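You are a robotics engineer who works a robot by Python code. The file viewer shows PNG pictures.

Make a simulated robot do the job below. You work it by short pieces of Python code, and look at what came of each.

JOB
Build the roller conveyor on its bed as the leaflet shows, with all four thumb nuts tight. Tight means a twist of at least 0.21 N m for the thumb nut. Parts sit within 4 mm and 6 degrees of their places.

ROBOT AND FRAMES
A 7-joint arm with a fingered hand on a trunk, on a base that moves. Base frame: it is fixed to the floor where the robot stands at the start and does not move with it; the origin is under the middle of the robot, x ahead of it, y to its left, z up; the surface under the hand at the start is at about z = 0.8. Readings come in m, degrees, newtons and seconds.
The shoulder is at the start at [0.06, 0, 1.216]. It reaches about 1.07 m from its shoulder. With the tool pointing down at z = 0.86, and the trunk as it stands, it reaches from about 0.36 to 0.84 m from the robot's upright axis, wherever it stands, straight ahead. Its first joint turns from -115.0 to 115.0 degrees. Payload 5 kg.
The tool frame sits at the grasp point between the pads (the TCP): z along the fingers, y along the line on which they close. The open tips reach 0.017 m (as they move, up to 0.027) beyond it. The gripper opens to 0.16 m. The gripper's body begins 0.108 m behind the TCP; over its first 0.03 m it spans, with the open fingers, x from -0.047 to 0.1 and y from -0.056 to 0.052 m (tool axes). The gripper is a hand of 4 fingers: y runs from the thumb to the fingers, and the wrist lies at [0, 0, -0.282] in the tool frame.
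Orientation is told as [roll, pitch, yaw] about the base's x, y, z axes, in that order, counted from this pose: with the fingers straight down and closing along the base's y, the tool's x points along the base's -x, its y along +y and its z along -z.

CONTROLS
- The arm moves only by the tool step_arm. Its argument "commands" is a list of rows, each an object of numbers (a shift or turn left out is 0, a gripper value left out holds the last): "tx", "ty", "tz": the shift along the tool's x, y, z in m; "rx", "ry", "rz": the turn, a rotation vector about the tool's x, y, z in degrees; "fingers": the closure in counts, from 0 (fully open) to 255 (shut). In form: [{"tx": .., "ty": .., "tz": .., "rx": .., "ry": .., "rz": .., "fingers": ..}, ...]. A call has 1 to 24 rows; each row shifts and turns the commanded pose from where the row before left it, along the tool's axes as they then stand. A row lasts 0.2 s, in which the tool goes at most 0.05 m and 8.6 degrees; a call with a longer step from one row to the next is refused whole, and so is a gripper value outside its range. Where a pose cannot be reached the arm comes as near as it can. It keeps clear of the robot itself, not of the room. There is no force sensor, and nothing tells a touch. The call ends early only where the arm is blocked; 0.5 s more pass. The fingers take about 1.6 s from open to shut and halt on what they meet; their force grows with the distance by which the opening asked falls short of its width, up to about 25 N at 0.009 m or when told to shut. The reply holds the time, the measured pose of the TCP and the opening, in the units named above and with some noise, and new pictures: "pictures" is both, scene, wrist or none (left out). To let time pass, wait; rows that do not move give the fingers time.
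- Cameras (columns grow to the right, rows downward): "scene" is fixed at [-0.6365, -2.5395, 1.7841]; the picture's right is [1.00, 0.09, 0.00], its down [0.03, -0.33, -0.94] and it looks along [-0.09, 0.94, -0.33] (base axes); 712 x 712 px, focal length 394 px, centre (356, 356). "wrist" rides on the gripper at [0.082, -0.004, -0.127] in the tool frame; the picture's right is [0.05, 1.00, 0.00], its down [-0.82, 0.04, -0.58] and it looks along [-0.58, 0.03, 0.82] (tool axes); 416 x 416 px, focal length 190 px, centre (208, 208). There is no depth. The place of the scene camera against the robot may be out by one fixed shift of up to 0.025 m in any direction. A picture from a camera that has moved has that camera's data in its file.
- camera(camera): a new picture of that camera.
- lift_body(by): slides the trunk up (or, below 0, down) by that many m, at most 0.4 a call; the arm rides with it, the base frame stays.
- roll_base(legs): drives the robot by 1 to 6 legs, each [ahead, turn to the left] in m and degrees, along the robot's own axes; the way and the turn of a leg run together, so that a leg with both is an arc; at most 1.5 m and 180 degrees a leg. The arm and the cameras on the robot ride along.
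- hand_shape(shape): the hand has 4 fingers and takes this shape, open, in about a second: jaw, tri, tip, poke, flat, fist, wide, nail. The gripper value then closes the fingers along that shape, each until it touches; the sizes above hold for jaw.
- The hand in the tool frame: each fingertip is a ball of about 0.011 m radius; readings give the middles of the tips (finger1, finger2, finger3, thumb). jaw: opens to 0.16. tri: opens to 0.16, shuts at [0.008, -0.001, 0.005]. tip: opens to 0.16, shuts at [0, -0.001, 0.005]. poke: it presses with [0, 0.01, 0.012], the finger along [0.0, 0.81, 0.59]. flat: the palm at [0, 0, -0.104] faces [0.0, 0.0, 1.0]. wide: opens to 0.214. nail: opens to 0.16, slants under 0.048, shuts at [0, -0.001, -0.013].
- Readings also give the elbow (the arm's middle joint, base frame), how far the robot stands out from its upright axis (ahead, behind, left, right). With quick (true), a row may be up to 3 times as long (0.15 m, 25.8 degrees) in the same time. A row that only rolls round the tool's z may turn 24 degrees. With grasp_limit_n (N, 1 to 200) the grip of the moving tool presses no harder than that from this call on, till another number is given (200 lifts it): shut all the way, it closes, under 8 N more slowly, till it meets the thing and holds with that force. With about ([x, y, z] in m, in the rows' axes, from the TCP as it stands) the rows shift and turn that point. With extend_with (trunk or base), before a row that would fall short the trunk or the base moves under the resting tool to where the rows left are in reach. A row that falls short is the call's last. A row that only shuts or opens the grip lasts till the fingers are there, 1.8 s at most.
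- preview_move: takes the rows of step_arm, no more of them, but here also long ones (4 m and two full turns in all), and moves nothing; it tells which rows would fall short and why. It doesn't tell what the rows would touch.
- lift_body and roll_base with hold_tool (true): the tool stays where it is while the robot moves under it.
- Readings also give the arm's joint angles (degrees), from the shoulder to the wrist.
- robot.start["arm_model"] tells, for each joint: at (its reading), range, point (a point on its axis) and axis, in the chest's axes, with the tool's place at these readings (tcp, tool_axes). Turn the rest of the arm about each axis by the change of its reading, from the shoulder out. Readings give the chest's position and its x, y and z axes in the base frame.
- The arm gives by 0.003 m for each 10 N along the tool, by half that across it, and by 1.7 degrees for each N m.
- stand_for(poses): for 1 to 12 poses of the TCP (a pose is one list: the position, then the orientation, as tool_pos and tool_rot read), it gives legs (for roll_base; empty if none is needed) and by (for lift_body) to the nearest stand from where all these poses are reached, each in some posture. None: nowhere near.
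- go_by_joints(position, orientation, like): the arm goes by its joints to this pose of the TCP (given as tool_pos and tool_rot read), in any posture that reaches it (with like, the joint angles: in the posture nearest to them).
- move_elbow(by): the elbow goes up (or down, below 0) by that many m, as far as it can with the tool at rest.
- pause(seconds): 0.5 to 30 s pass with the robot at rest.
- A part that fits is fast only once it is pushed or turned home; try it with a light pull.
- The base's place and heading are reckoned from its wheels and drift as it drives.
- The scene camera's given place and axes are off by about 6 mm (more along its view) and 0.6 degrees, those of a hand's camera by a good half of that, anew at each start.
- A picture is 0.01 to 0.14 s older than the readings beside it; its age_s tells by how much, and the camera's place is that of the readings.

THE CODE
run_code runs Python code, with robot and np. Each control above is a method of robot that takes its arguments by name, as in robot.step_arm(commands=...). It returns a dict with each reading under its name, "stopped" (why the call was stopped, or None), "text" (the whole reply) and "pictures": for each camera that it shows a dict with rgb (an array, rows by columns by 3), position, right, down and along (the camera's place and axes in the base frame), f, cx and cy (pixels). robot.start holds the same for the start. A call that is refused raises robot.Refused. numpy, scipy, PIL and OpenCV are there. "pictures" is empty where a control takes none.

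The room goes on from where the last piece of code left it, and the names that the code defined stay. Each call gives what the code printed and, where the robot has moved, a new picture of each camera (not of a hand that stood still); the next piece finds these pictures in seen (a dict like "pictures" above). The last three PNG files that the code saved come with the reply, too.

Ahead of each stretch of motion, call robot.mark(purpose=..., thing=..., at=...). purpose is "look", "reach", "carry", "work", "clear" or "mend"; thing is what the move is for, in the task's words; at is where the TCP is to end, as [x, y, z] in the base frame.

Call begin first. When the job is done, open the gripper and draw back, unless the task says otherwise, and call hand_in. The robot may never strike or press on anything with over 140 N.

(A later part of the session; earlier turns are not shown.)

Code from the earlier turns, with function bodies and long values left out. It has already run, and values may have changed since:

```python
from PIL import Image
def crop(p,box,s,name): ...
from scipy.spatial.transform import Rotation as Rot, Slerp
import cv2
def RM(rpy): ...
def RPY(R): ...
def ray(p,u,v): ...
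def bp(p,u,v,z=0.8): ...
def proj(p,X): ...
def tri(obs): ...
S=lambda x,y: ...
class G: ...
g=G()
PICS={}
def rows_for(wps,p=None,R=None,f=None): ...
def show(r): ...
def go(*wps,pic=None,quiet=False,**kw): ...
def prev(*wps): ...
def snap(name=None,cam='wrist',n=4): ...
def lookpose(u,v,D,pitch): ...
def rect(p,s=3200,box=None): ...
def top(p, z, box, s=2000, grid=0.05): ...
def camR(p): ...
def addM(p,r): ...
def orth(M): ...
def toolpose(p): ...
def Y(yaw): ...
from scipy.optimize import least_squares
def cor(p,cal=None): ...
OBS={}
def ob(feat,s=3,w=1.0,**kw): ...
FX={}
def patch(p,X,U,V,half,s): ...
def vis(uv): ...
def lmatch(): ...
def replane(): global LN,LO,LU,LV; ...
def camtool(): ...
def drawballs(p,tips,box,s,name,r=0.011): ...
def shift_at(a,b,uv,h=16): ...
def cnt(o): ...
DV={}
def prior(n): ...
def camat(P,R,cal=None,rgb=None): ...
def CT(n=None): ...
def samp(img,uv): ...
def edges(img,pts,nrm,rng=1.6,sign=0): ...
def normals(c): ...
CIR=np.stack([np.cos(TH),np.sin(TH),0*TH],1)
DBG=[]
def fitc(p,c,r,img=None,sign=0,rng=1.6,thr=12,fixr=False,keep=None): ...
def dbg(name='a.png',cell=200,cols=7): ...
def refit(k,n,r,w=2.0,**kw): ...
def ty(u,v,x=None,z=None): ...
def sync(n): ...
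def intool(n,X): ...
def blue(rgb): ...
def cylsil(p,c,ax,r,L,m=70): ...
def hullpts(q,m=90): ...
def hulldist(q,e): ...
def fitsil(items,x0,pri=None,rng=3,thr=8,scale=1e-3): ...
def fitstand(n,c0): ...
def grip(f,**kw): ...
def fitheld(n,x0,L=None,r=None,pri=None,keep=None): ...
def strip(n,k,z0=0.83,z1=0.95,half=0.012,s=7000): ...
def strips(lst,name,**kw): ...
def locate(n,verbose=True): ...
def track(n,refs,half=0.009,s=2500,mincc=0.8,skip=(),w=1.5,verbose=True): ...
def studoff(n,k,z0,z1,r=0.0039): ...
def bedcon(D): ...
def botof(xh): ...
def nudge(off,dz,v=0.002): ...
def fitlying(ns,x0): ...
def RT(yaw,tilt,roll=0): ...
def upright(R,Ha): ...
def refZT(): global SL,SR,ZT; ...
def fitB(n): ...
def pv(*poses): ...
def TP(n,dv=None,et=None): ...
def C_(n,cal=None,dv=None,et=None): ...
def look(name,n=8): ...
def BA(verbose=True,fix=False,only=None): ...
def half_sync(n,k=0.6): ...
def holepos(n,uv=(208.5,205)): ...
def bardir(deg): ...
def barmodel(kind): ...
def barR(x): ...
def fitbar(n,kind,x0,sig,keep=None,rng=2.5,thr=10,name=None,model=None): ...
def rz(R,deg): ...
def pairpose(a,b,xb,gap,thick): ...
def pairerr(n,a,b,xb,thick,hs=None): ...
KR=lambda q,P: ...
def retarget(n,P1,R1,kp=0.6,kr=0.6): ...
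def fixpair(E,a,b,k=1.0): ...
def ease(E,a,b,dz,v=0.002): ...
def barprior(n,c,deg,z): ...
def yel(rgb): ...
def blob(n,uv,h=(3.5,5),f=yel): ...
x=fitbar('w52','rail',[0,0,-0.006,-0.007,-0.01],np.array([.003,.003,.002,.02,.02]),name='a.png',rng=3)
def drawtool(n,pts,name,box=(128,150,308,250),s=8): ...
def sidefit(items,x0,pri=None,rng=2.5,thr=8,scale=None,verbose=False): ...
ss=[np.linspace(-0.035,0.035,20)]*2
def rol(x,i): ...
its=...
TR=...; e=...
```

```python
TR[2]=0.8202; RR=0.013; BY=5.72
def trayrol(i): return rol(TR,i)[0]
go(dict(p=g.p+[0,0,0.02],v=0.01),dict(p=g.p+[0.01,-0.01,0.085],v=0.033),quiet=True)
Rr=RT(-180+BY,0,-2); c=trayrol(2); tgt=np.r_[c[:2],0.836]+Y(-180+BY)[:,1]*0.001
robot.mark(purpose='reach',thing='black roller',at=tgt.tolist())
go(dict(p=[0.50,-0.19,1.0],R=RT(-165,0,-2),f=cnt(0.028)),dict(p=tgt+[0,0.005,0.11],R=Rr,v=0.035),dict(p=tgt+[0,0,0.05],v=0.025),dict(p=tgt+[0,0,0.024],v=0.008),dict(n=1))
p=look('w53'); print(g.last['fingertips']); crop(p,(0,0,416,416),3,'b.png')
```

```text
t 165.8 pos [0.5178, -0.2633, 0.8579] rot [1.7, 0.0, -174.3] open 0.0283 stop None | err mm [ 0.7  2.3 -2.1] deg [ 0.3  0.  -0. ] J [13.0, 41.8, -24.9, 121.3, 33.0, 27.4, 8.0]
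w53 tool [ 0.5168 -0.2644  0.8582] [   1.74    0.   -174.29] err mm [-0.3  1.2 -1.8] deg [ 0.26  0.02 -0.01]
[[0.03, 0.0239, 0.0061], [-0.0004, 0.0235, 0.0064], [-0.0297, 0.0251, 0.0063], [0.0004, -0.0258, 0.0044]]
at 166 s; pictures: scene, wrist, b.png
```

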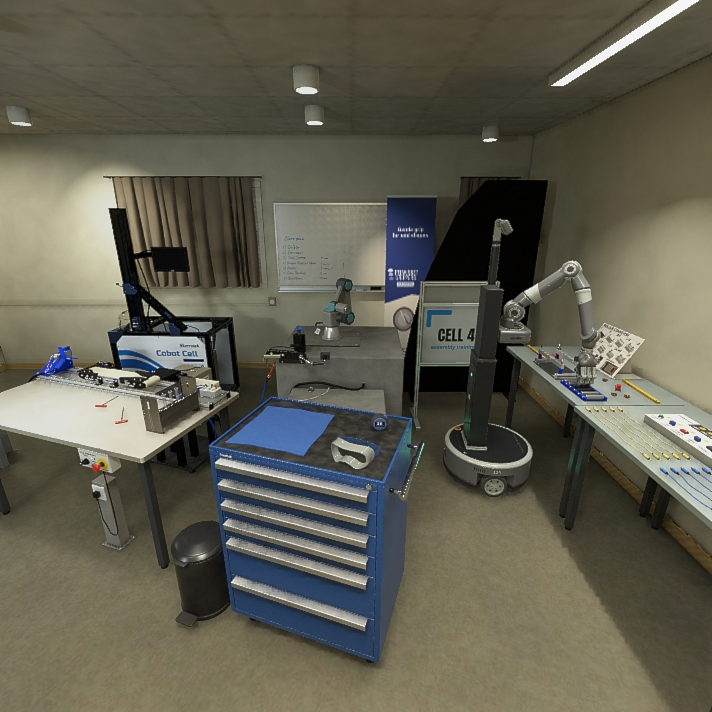

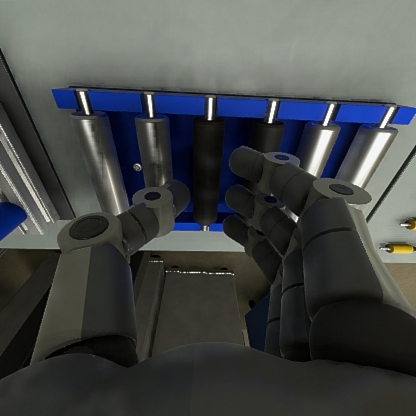

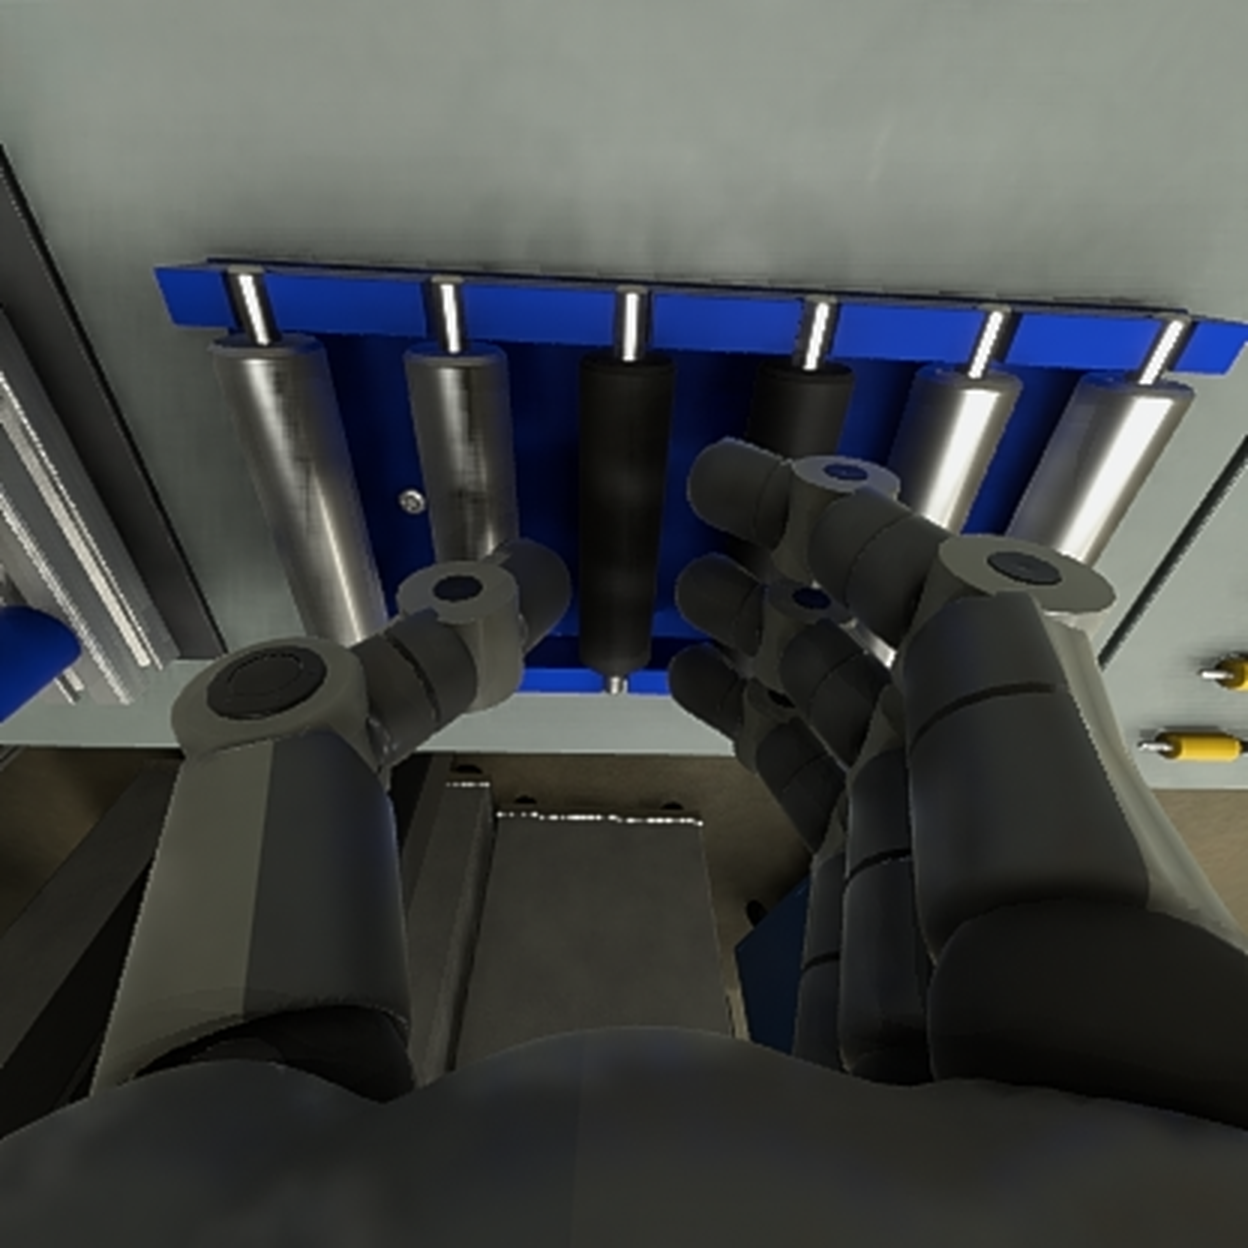

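```python
ob('trs',w53=(412,501)); ob('trayFLo',w53=(155,267)); locate('w53')
def rollerfit(n,x0,sig,img=None,sign=0,ss=None,name=None,thr=8,rng=2.5):
    """roller in the tool frame: x (fixed), y, z, yaw, pitch"""
    c=CT(n); f=lambda x:(np.array([x0[0],x[0],x[1]]),np.array([1,x[2],x[3]]),RR)
    ss=ss or [np.r_[np.linspace(-0.04,-0.025,5),np.linspace(0.015,0.045,12)],np.r_[np.linspace(-0.04,0.045,20)]]
    y,e=sidefit([(c,c['rgb'] if img is None else img,sign,f,ss)],x0[1:],pri=lambda y:(y-x0[1:])/sig*0.1,scale=[1e-3,1e-3,.01,.01],thr=thr,rng=rng)
    if name: dbg(name,700,1)
    DBG.clear(); return np.r_[x0[0],y],e
P,R=TP('w53'); d=intool('w53',trayrol(2)); a=R.T@rol(TR,2)[1]; print(d,a)
A=bp(C_('w53'),633/3,290/3,TR[2]); Bq=bp(C_('w53'),617/3,690/3,TR[2]+0.002); print(A,Bq,intool('w53',A),intool('w53',Bq))
xr,e=rollerfit('w53',np.r_[d,a[1],a[2]],np.array([.002,.0003,.02,.002]),img=blue(PICS['w53']['rgb']),sign=1,ss=[np.linspace(-0.04,0.045,20)]*2,name='a.png'); print(xr,e)
half_sync('w53',0.8); cw=P+R@xr[:3]; print(cw)
tgt=np.r_[cw[:2],TR[2]+0.0158]+Y(-180+BY)[:,1]*0.0004
go(dict(p=tgt+[0,0,0.008],f=cnt(0.024),n=1,v=0.02),dict(n=1),dict(p=tgt,v=0.002),dict(n=1))
p=look('w54'); print(g.last['fingertips']); crop(p,(108,58,308,258),6,'b.png')
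```

```text
locate w53 dv [-1.95 -0.02 -0.9  -0.02  0.01  0.03] {'trs': [-0.3, -0.8], 'trayFLo': [0.2, 0.4]}
[ 0.0021 -0.0007  0.0371] [ 1.      0.0012 -0.0001]
[ 0.5809 -0.2578  0.8202] [ 0.4523 -0.2722  0.8222] [ 0.0664 -0.0011  0.0371] [-0.063   0.0003  0.0352]
[ 0.0021 -0.0013  0.0398 -0.0033 -0.0002] 0.11858286799996184
[ 0.5169 -0.2641  0.8175]
t 167.5 pos [0.5193, -0.2624, 0.8355] rot [1.7, 0.1, -174.2] open 0.0252 stop None | err mm [ 2.3  2.1 -0.5] deg [ 0.3 -0.1  0.1] J [15.0, 44.5, -22.3, 120.2, 35.4, 24.9, 7.2]
w54 tool [ 0.5178 -0.2644  0.836 ] [   1.7     0.02 -174.22] err mm [0.8 0.1 0. ] deg [0.3  0.01 0.06]
[[0.03, 0.023, 0.0068], [0.0, 0.0232, 0.0056], [-0.0305, 0.0229, 0.0056], [-0.0006, -0.0246, 0.0043]]
at 168 s; pictures: scene, wrist, a.png, b.png
```

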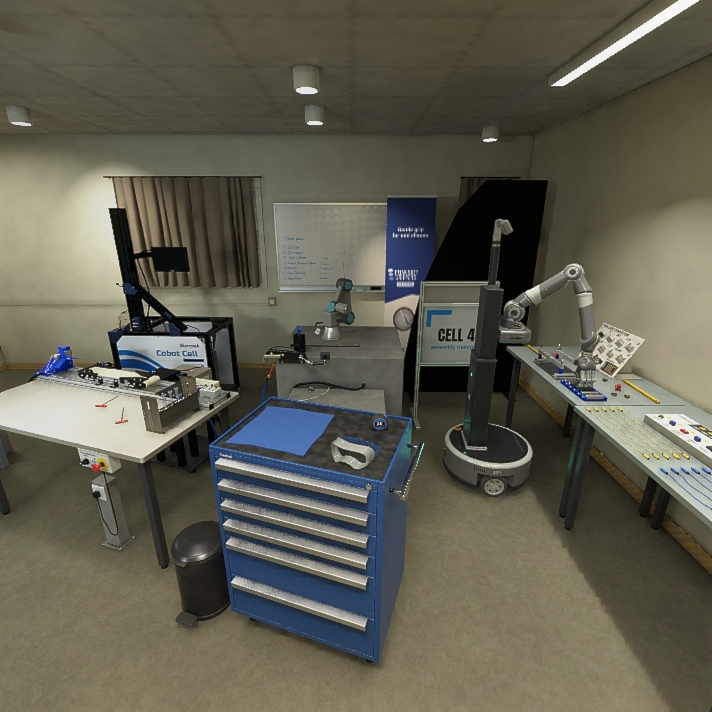

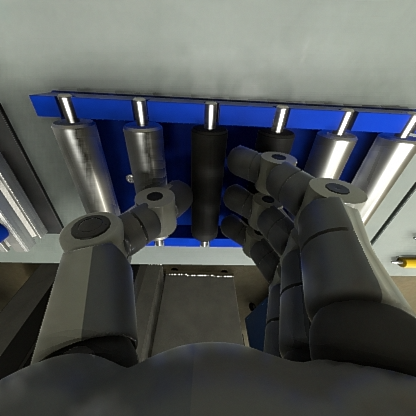

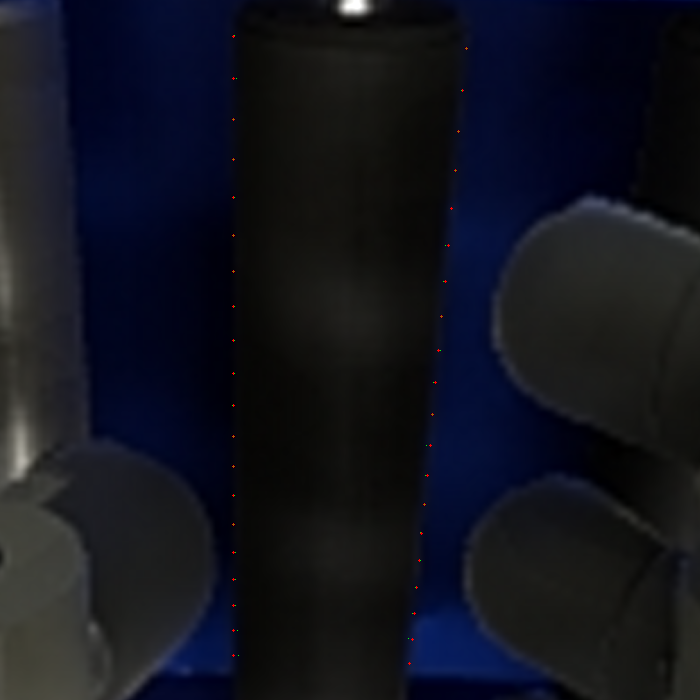

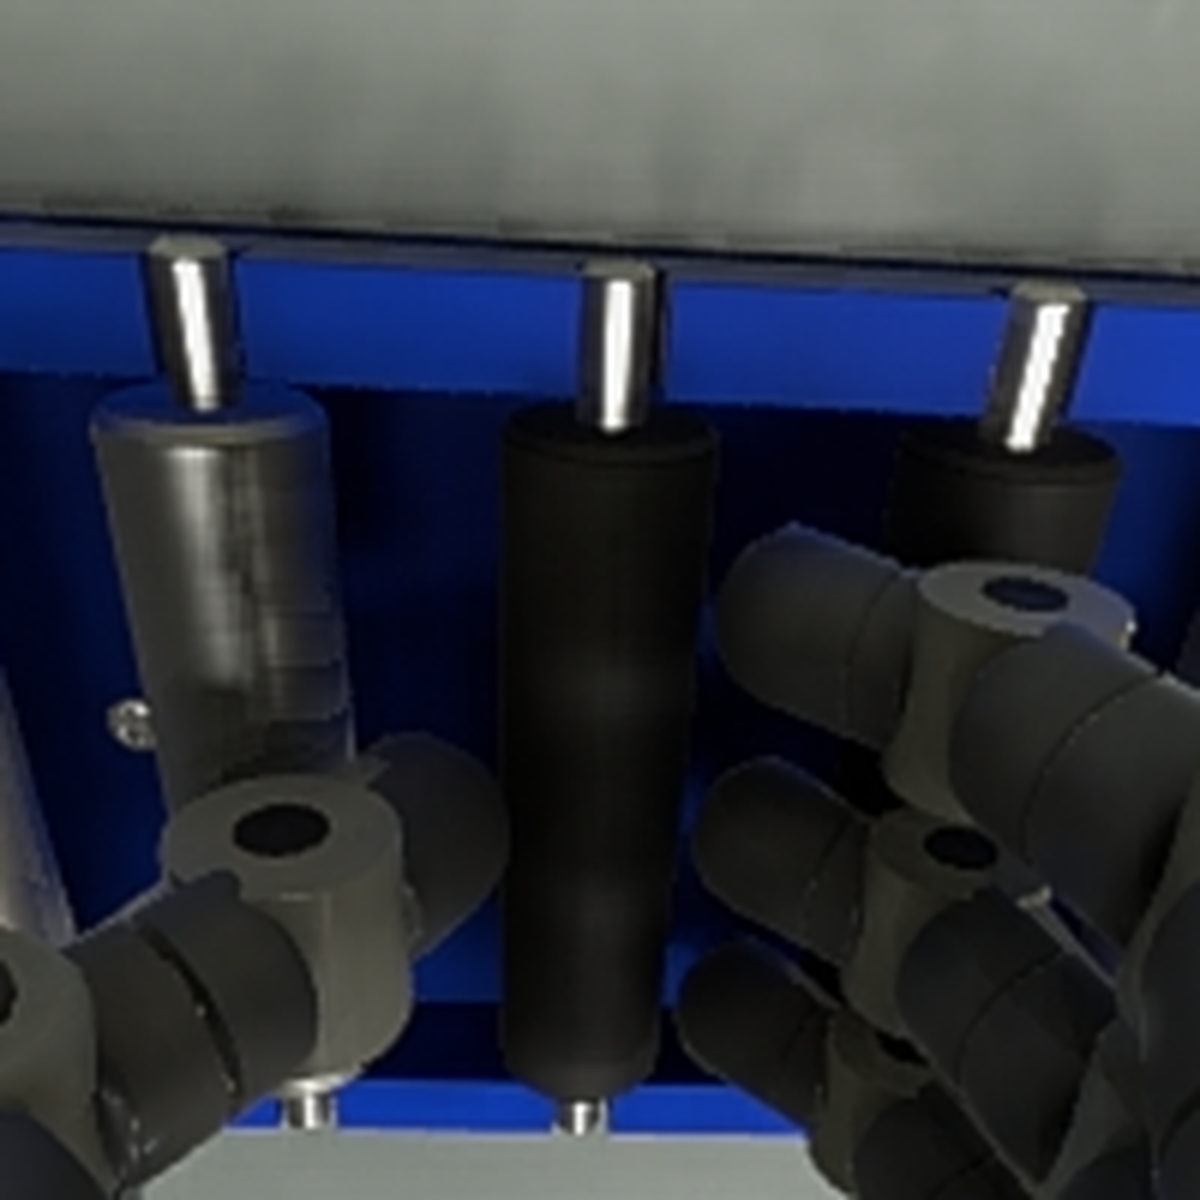

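```python
go(dict(p=g.p+[0,0,-0.004],v=0.0014),dict(n=1))
p=look('w55'); print(g.last['fingertips']); crop(p,(108,58,308,258),6,'b.png')
```

```text
t 168.5 pos [0.5197, -0.2635, 0.8345] rot [1.7, 0.1, -174.2] open 0.0234 stop None | err mm [2.7 1.  2.5] deg [ 0.3 -0.1  0.1] J [15.2, 44.8, -22.2, 120.1, 35.6, 24.7, 7.1]
w55 tool [ 0.5188 -0.2655  0.8345] [   1.75    0.04 -174.19] err mm [ 1.8 -1.   2.5] deg [ 0.25 -0.01  0.09]
[[0.0295, 0.0218, 0.0066], [0.0, 0.0218, 0.007], [-0.0305, 0.0229, 0.0056], [-0.0006, -0.0246, 0.0043]]
at 169 s; pictures: scene, wrist, b.png
```

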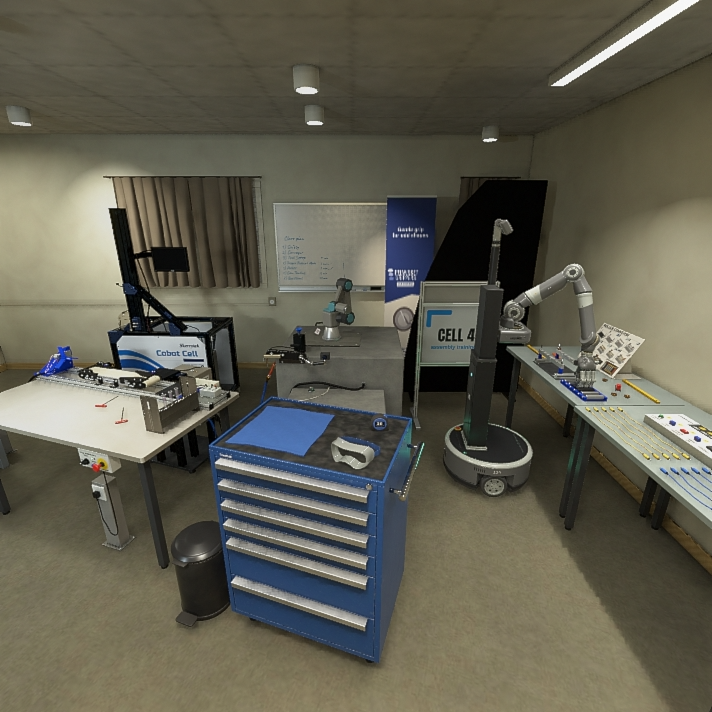

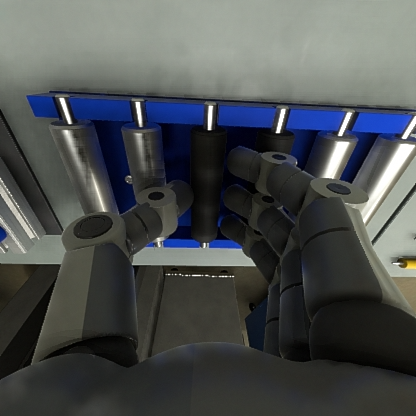

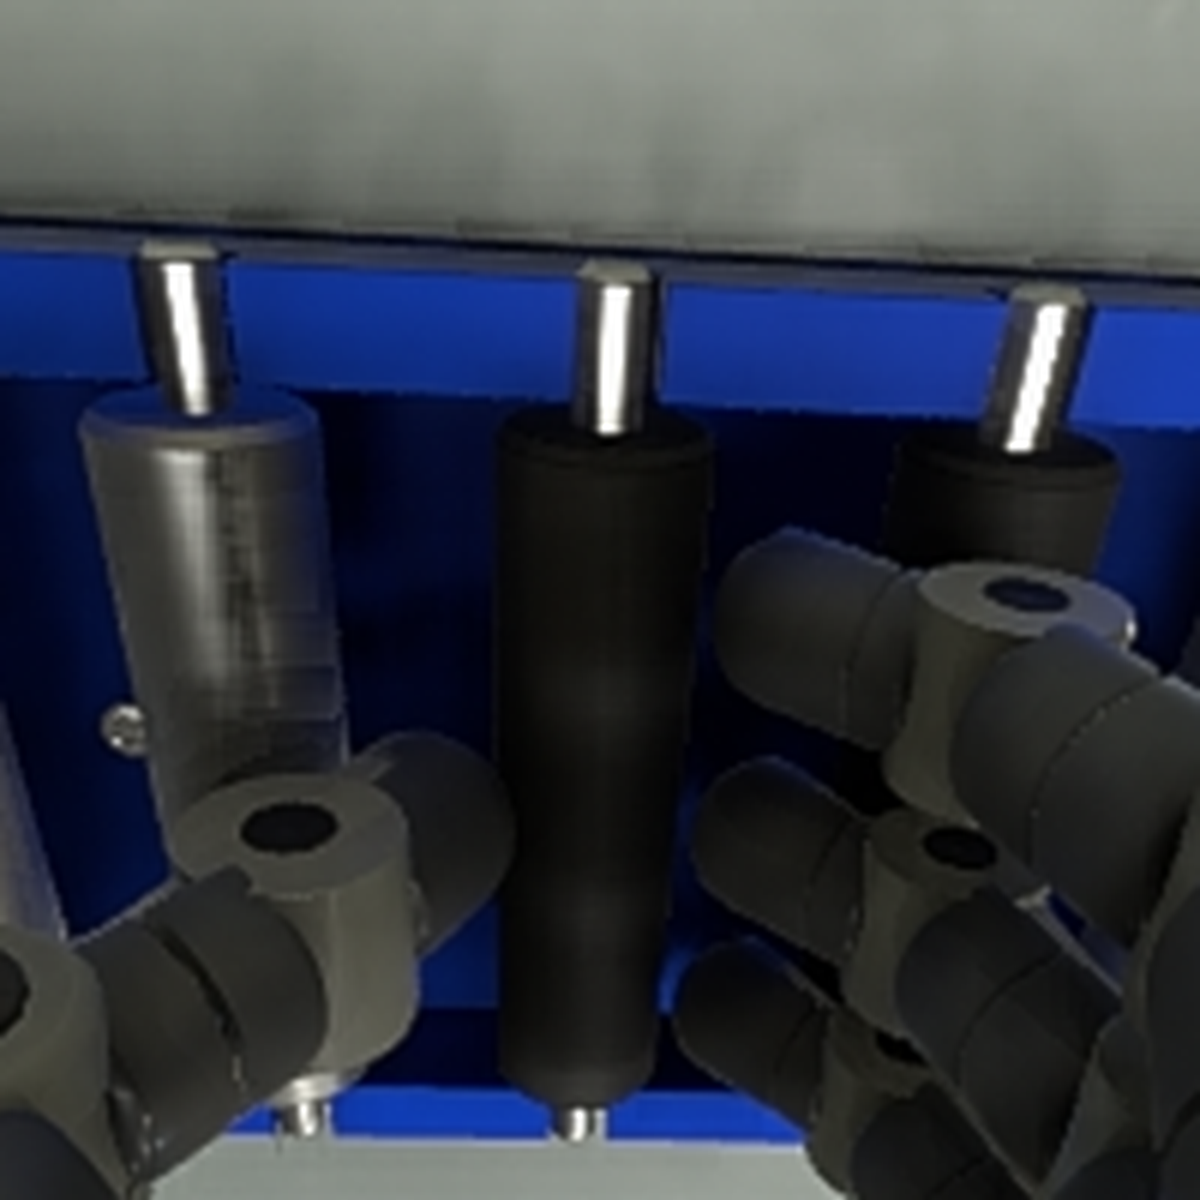

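```python
grip(255,grasp_limit_n=7)
p=look('w56')
robot.mark(purpose='carry',thing='black roller',at=[0.4995,0.167,0.91])
go(dict(p=g.p+[0,0,0.018],v=0.003),dict(n=1),grasp_limit_n=12)
p=look('w57'); print(g.last['fingertips'])
def side(ns,box=(148,78,278,268),s=5,name='b.png'):
    Image.fromarray(np.hstack([np.array(Image.fromarray(PICS[n]['rgb']).crop(box).resize((int((box[2]-box[0])*s),int((box[3]-box[1])*s)),Image.LANCZOS)) for n in ns])).save(name)
side(['w56','w57'])
```

```text
t 169.6 pos [0.5192, -0.2637, 0.8347] rot [1.7, 0.1, -174.2] open 0.0188 stop None | err mm [2.2 0.8 2.7] deg [ 0.3 -0.1  0.1] J [15.3, 44.8, -22.1, 120.1, 35.7, 24.6, 7.1]
[[0.0305, 0.0194, 0.0057], [-0.0007, 0.0187, 0.0056], [-0.0303, 0.0189, 0.0058], [0.0, -0.0219, 0.0035]]
w56 tool [ 0.5187 -0.2647  0.8343] [   1.74    0.08 -174.17] err mm [ 1.7 -0.2  2.3] deg [ 0.27 -0.05  0.11]
t 171.4 pos [0.5208, -0.2637, 0.8508] rot [1.7, 0.2, -174.2] open 0.0184 stop None | err mm [3.8 0.8 0.8] deg [ 0.3 -0.2  0.1] J [13.6, 42.7, -24.1, 120.7, 33.7, 26.7, 7.9]
w57 tool [ 0.5189 -0.2652  0.8509] [   1.68    0.1  -174.25] err mm [ 2.  -0.6  0.9] deg [ 0.33 -0.07  0.03]
[[0.0305, 0.0194, 0.0057], [-0.0007, 0.0187, 0.0056], [-0.0303, 0.0189, 0.0058], [0.0, -0.0219, 0.0035]]
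at 171 s; pictures: scene, wrist, b.png
```

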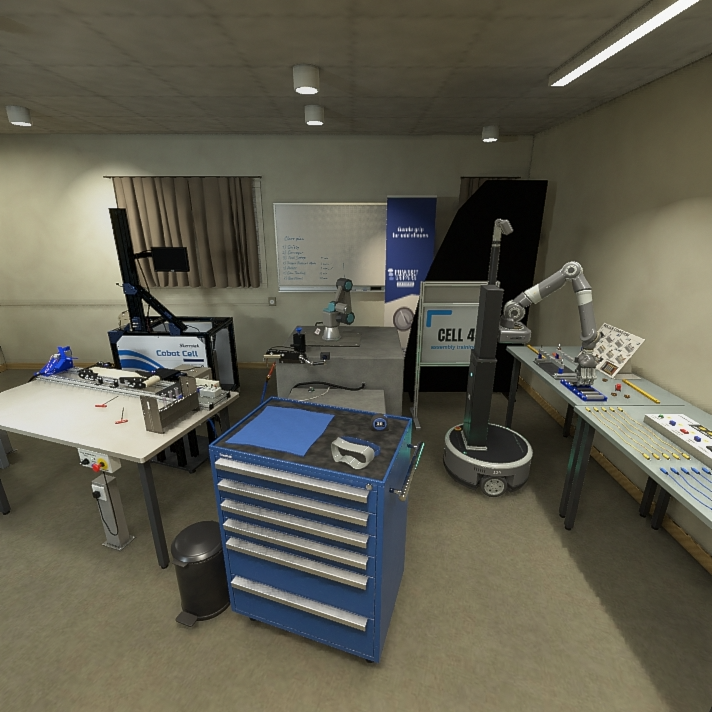

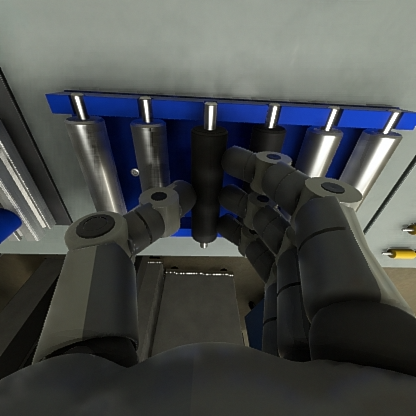

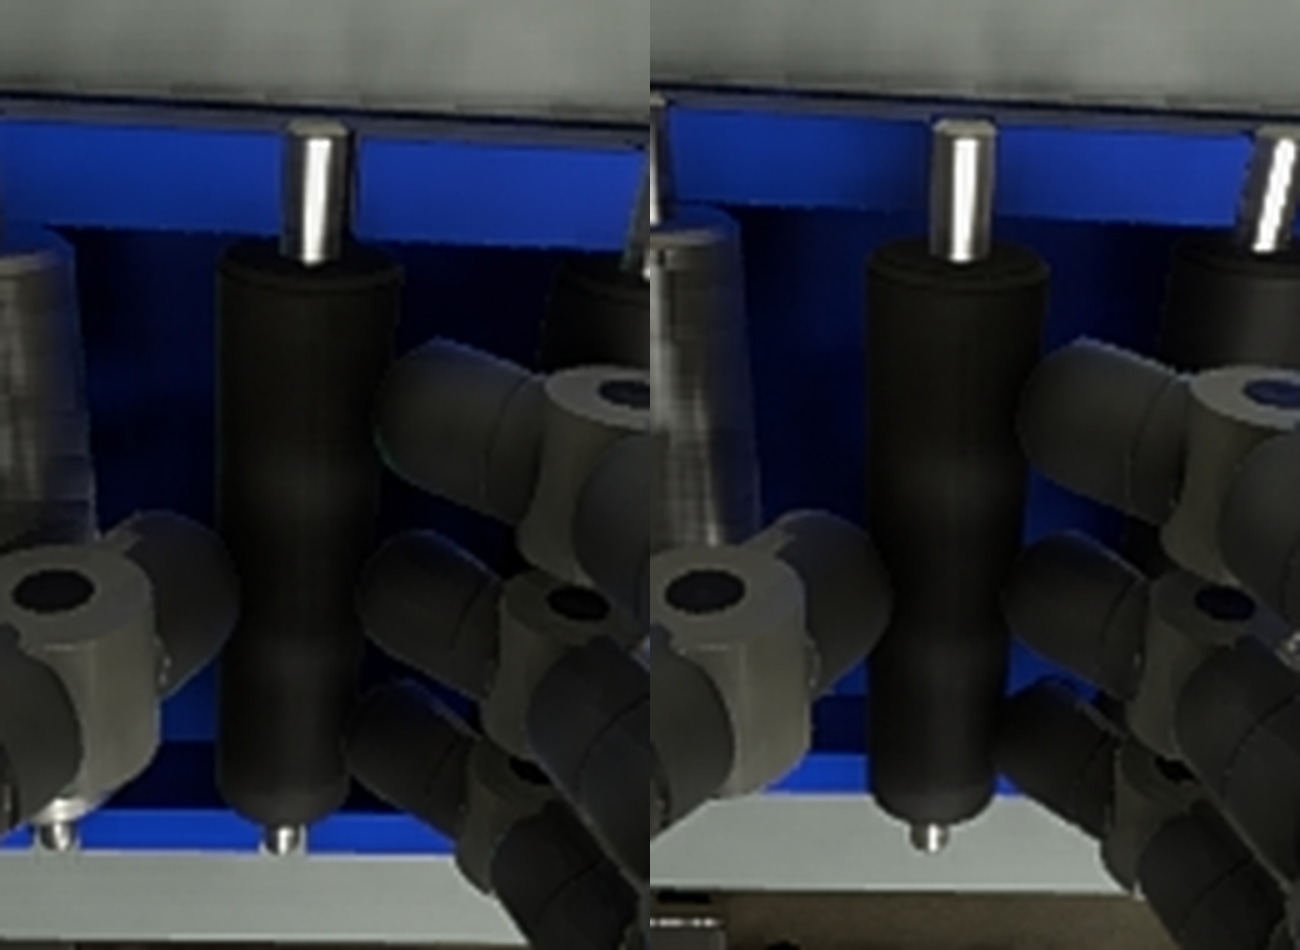

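```python
BC=np.mean([FX[k] for k in('stNR','stFR','stFL','stNL')],0); BU=(FX['stNL']+FX['stFL']-FX['stNR']-FX['stFR']); BU[2]=0; BU/=np.linalg.norm(BU); BV=np.array([BU[1],-BU[0],0]); BY=np.degrees(np.arctan2(BV[1],BV[0])); print(BC,BY)
ZR=0.9008
def notch(i): return np.r_[(BC+BU*(0.105-0.042*i))[:2],ZR-0.007]
def tips(n,z,guess=((211,110),(204,245))):
    """near and far axle, from their bright stripes/outline; returns centre and direction in the tool frame"""
    c=CT(n); out=[]
    for sx,xs in((1,np.linspace(0.054,0.061,8)),(-1,np.linspace(-0.0635,-0.0615,3))):
        pass
    return out
zt=TP('w56')[0][2]-TR[2]; A=ty(211,103.6,z=zt); Bq=ty(204,247.6,z=zt-0.0015); print(zt,A,Bq)
HR=np.r_[A[0]-0.0645,(A[1]+Bq[1])/2,zt]; Ra=(A-Bq)*[1,1,0]; Ra/=np.linalg.norm(Ra); print(HR,Ra)
def rolpose(i,HR,Ra,dz,roll=-2):
    R=RT(-180+BY,0,roll); a=R@Ra; R=Rot.from_euler('z',np.radians(BY)-np.arctan2(a[1],a[0])).as_matrix()@R
    return notch(i)+[0,0,dz]-R@HR,R
P1,R1=rolpose(0,HR,Ra,0.022); print(P1)
go(dict(p=g.p+[0,0,0.03],v=0.015),dict(p=[0.516,-0.24,0.975],v=0.032),dict(p=[0.514,-0.19,0.998],v=0.035),dict(p=P1+[0,-0.03,0.066],R=R1,v=0.04),dict(p=P1+[0,0,0.045],v=0.02),dict(p=P1+[0,0,0.015],v=0.015),dict(p=P1,v=0.006),dict(n=1))
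p=look('w58'); crop(p,(0,0,416,416),3,'a.png'); side(['w57','w58'])
```

```text
[0.5099 0.0631 0.9381] 5.742288411932644
0.014099777590270146 [ 0.0646 -0.0012  0.0141] [-0.0671 -0.0008  0.0126]
[ 0.0001 -0.001   0.0141] [ 1.     -0.0026  0.    ]
[0.4993 0.167  0.9299]
t 176.7 pos [0.5012, 0.1678, 0.9319] rot [1.7, 0.1, -174.2] open 0.0176 stop None | err mm [1.9 0.8 2. ] deg [ 0.3 -0.1  0.2] J [-55.9, 27.6, -31.8, 131.8, 19.5, 32.0, 78.1]
w58 tool [0.5007 0.1674 0.9324] [   1.74    0.08 -174.23] err mm [1.4 0.4 2.5] deg [ 0.27 -0.06  0.18]
at 177 s; pictures: scene, wrist, a.png, b.png
```

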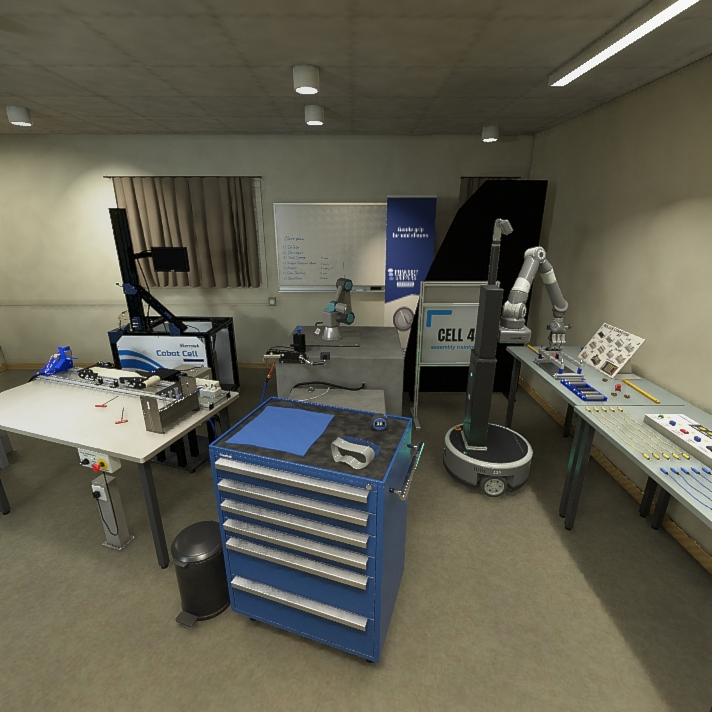

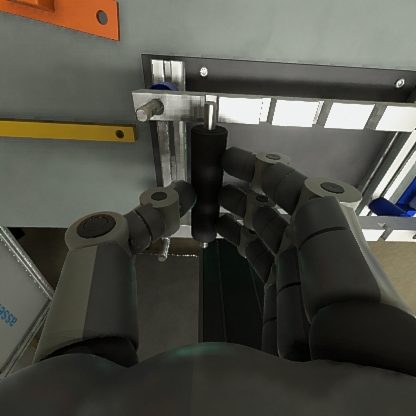

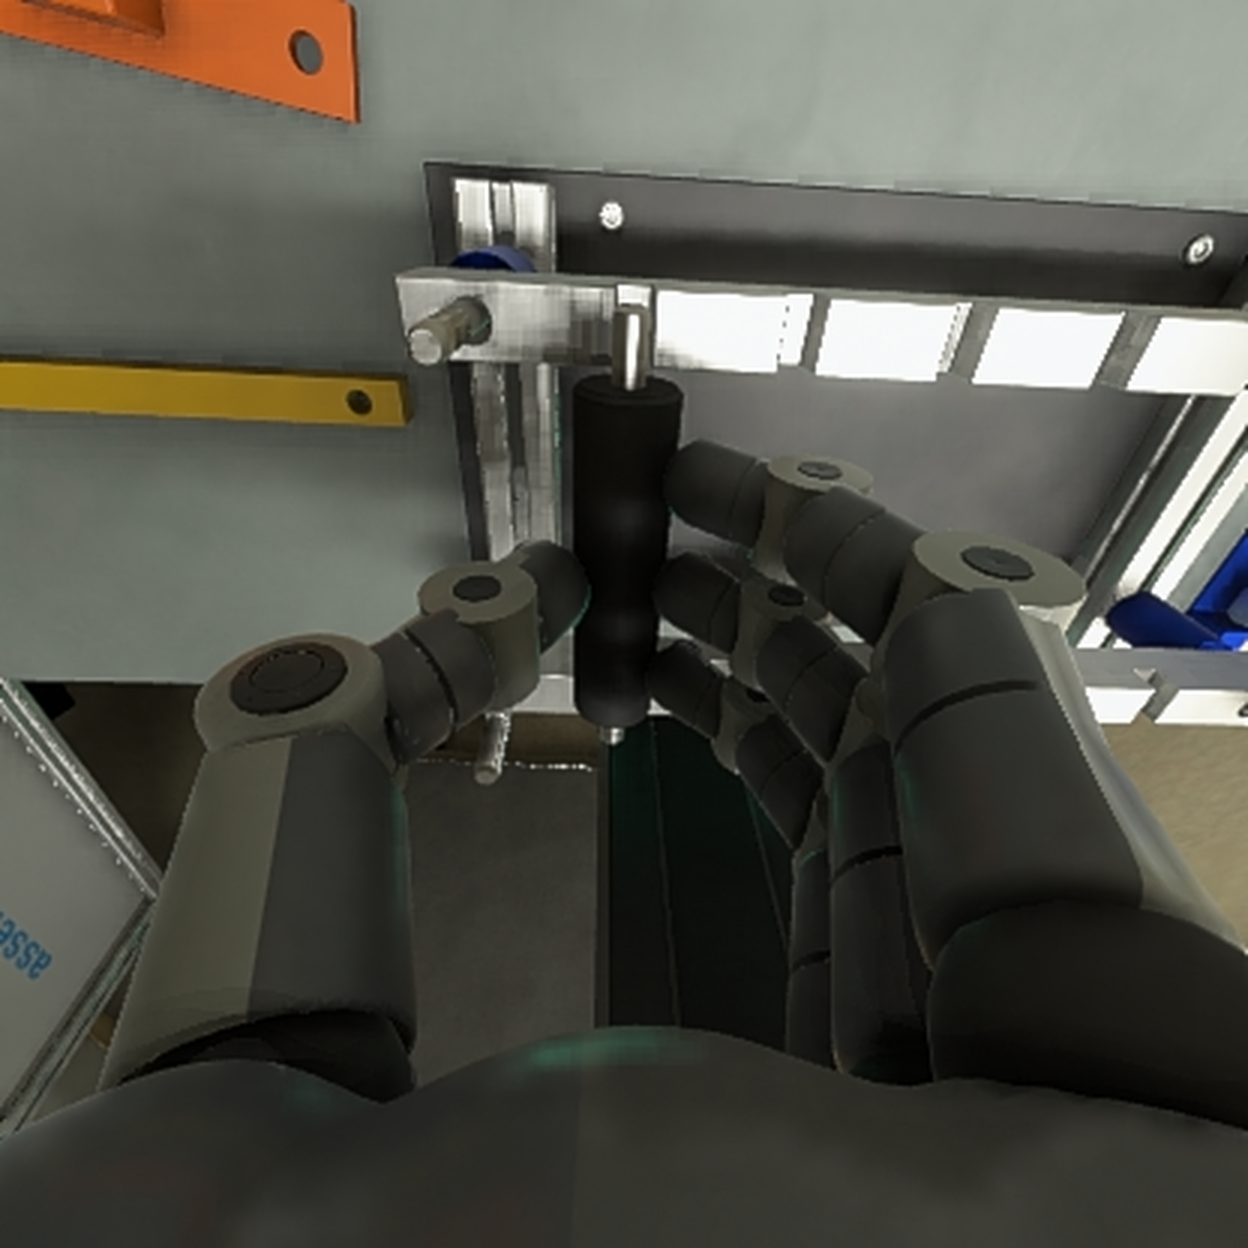

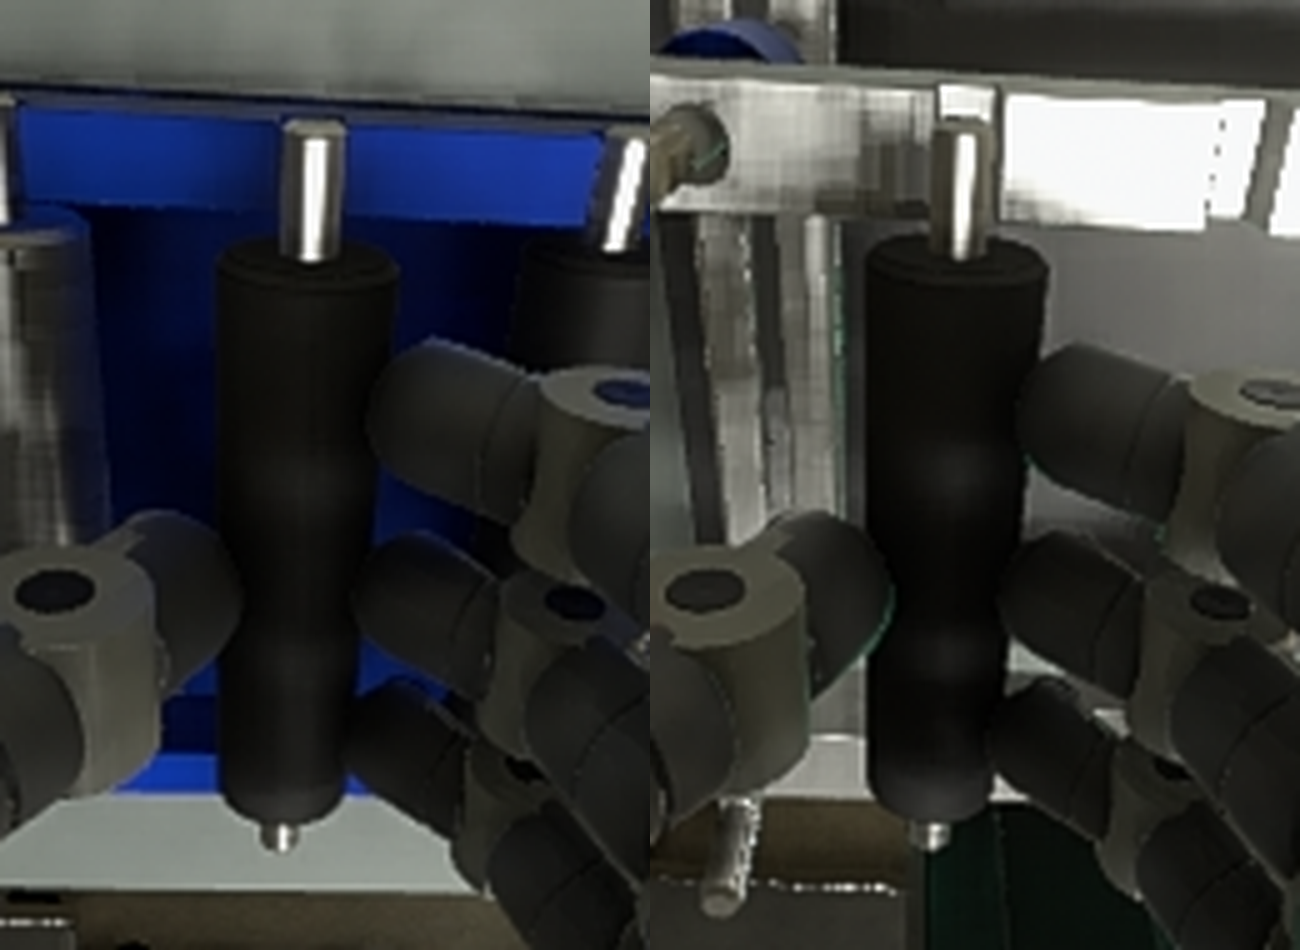

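```python
import inspect
print(g.p, RPY(g.R), g.f)
print(rolpose(0,HR,Ra,0))
```

```text
[0.4993 0.167  0.9299] [   2.        0.     -174.4043] 255
(array([0.4993, 0.167 , 0.9079]), array([[ 0.9952,  0.0974,  0.0034],
       [ 0.0975, -0.9946, -0.0347],
       [ 0.    ,  0.0349, -0.9994]]))
at 177 s; pictures: none, as the robot has not moved
```

```python
look('w59')
ob('scFL',w59=(611,215)); ob('scFR',w59=(1199,248))
crop(PICS['w59'],(0,0,416,416),3,'a.png')
print(TP('w59'))
```

```text
w59 tool [0.5007 0.1674 0.9324] [   1.74    0.08 -174.23] err mm [1.4 0.4 2.5] deg [ 0.27 -0.06  0.18]
(array([0.5007, 0.1674, 0.9324]), array([[ 0.9949,  0.1005,  0.0045],
       [ 0.1006, -0.9945, -0.0301],
       [ 0.0014,  0.0304, -0.9995]]))
at 177 s; pictures: a.png
```

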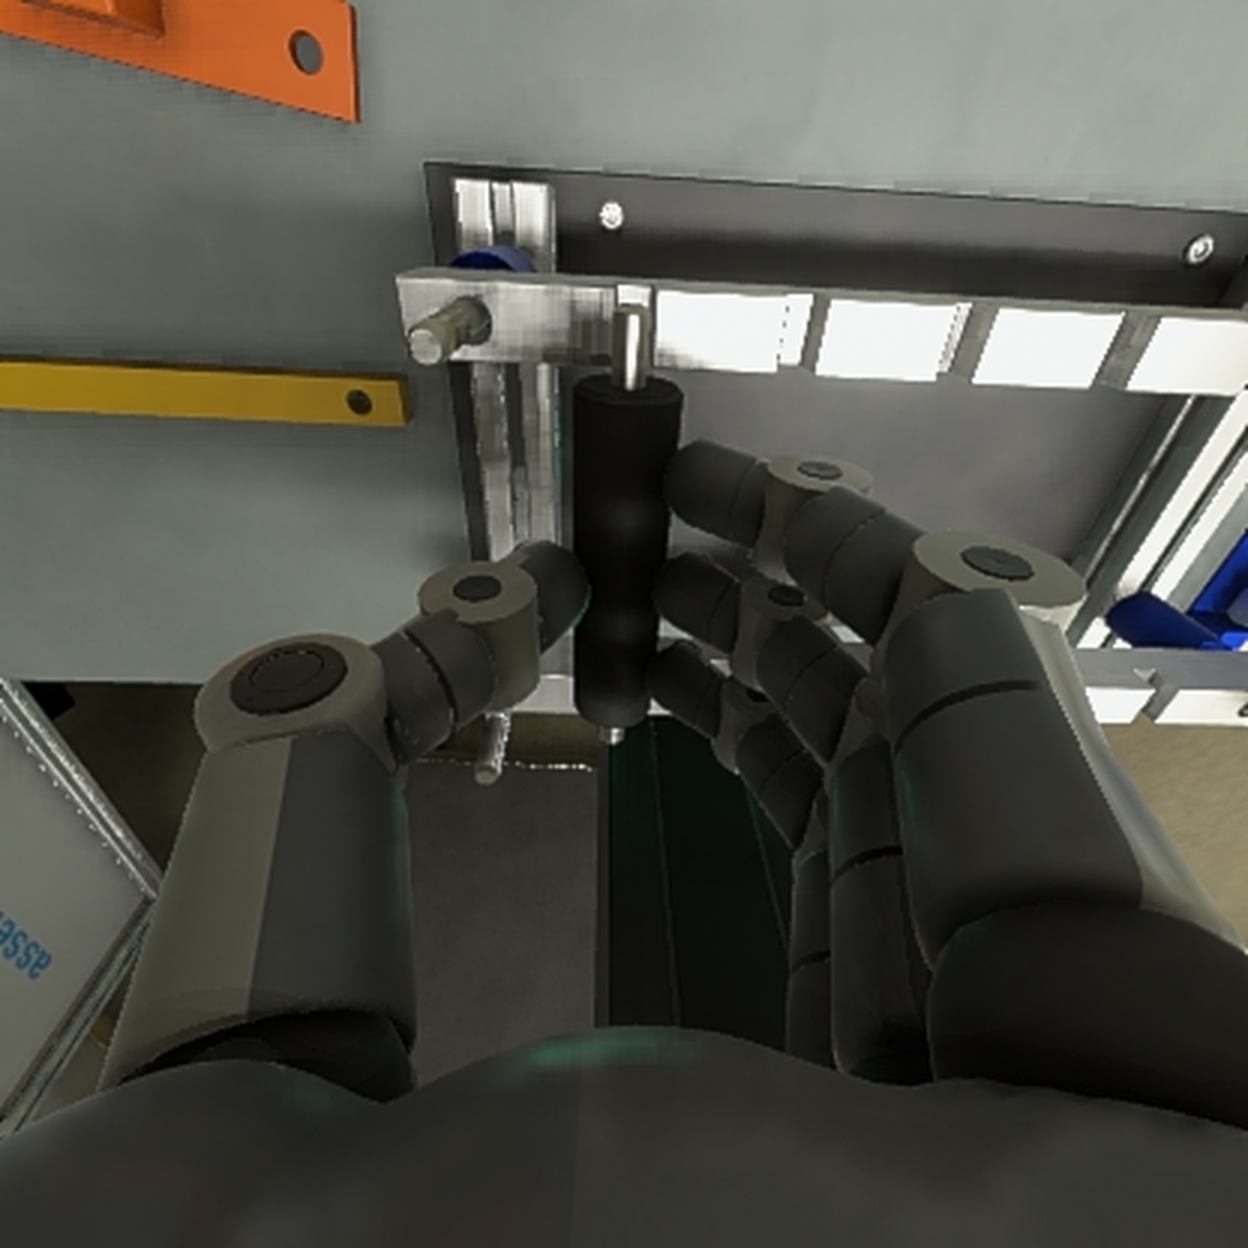

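```python
ob('stFL',w59=(426,346)); ob('stNL',w59=(486,775)); ob('oh',w59=(306,52)); ob('y1h',w59=(359,402)); ob('bedFL',w59=(424,162))
locate('w59')
def rolerr(n,i,HR,Ra):
    P,R=TP(n); c=P+R@HR; a=R@Ra
    for s in (1,-1):
        e=c+s*0.061*a; d=e-notch(i); print(' end',s,'along',round(d@BU*1000,2),'across',round(d@BV*1000,2),'z',round(d[2]*1000,2))
print(BU,BV)
rolerr('w59',0,HR,Ra)
```

```text
locate w59 dv [ 0.27  0.03  0.44 -0.2   0.05 -0.11] {'scFR': [0.1, 0.3], 'scFL': [0.1, -0.1], 'y1h': [0.3, 0.2], 'oh': [-0.4, -0.1], 'stNL': [-0.1, 0.0], 'stFL': [-0.1, -0.3], 'bedFL': [0.6, 0.4]}
[-0.1001  0.995   0.    ] [0.995  0.1001 0.    ]
 end 1 along 0.36 across 62.71 z 24.98
 end -1 along 0.21 across -59.29 z 24.95
at 177 s; pictures: none, as the robot has not moved
```

```python
P1,R1=rolpose(0,HR,Ra,0)
robot.mark(purpose='carry',thing='black roller',at=P1.tolist())
p0=g.p.copy()
go(dict(p=p0-0.0008*BV+[0,0,-0.011],v=0.006),dict(p=p0-0.0008*BV+[0,0,-0.0225],v=0.003),dict(n=1))
look('w60'); track('w60',['w59']); rolerr('w60',0,HR,Ra)
crop(PICS['w60'],(0,0,416,416),3,'a.png')
```

```text
t 178.3 pos [0.4996, 0.1681, 0.9088] rot [1.7, 0.0, -174.2] open 0.0174 stop None | err mm [1.1 1.2 1.4] deg [0.3 0.  0.2] J [-52.9, 30.5, -28.4, 132.0, 23.8, 28.3, 76.2]
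w60 tool [0.4987 0.1665 0.9087] [   1.77   -0.02 -174.24] err mm [ 0.2 -0.4  1.3] deg [0.23 0.04 0.17]
locate w60 dv [ 0.43 -0.5  -0.22 -0.04  0.01 -0.01] {'scFL': [-0.1, -0.4], 'y1h': [-0.1, 0.0], 'bedFL': [0.8, 0.1]}
 end 1 along -0.76 across 60.77 z 0.54
 end -1 along -1.09 across -61.23 z 0.6
at 178 s; pictures: scene, wrist, a.png
```

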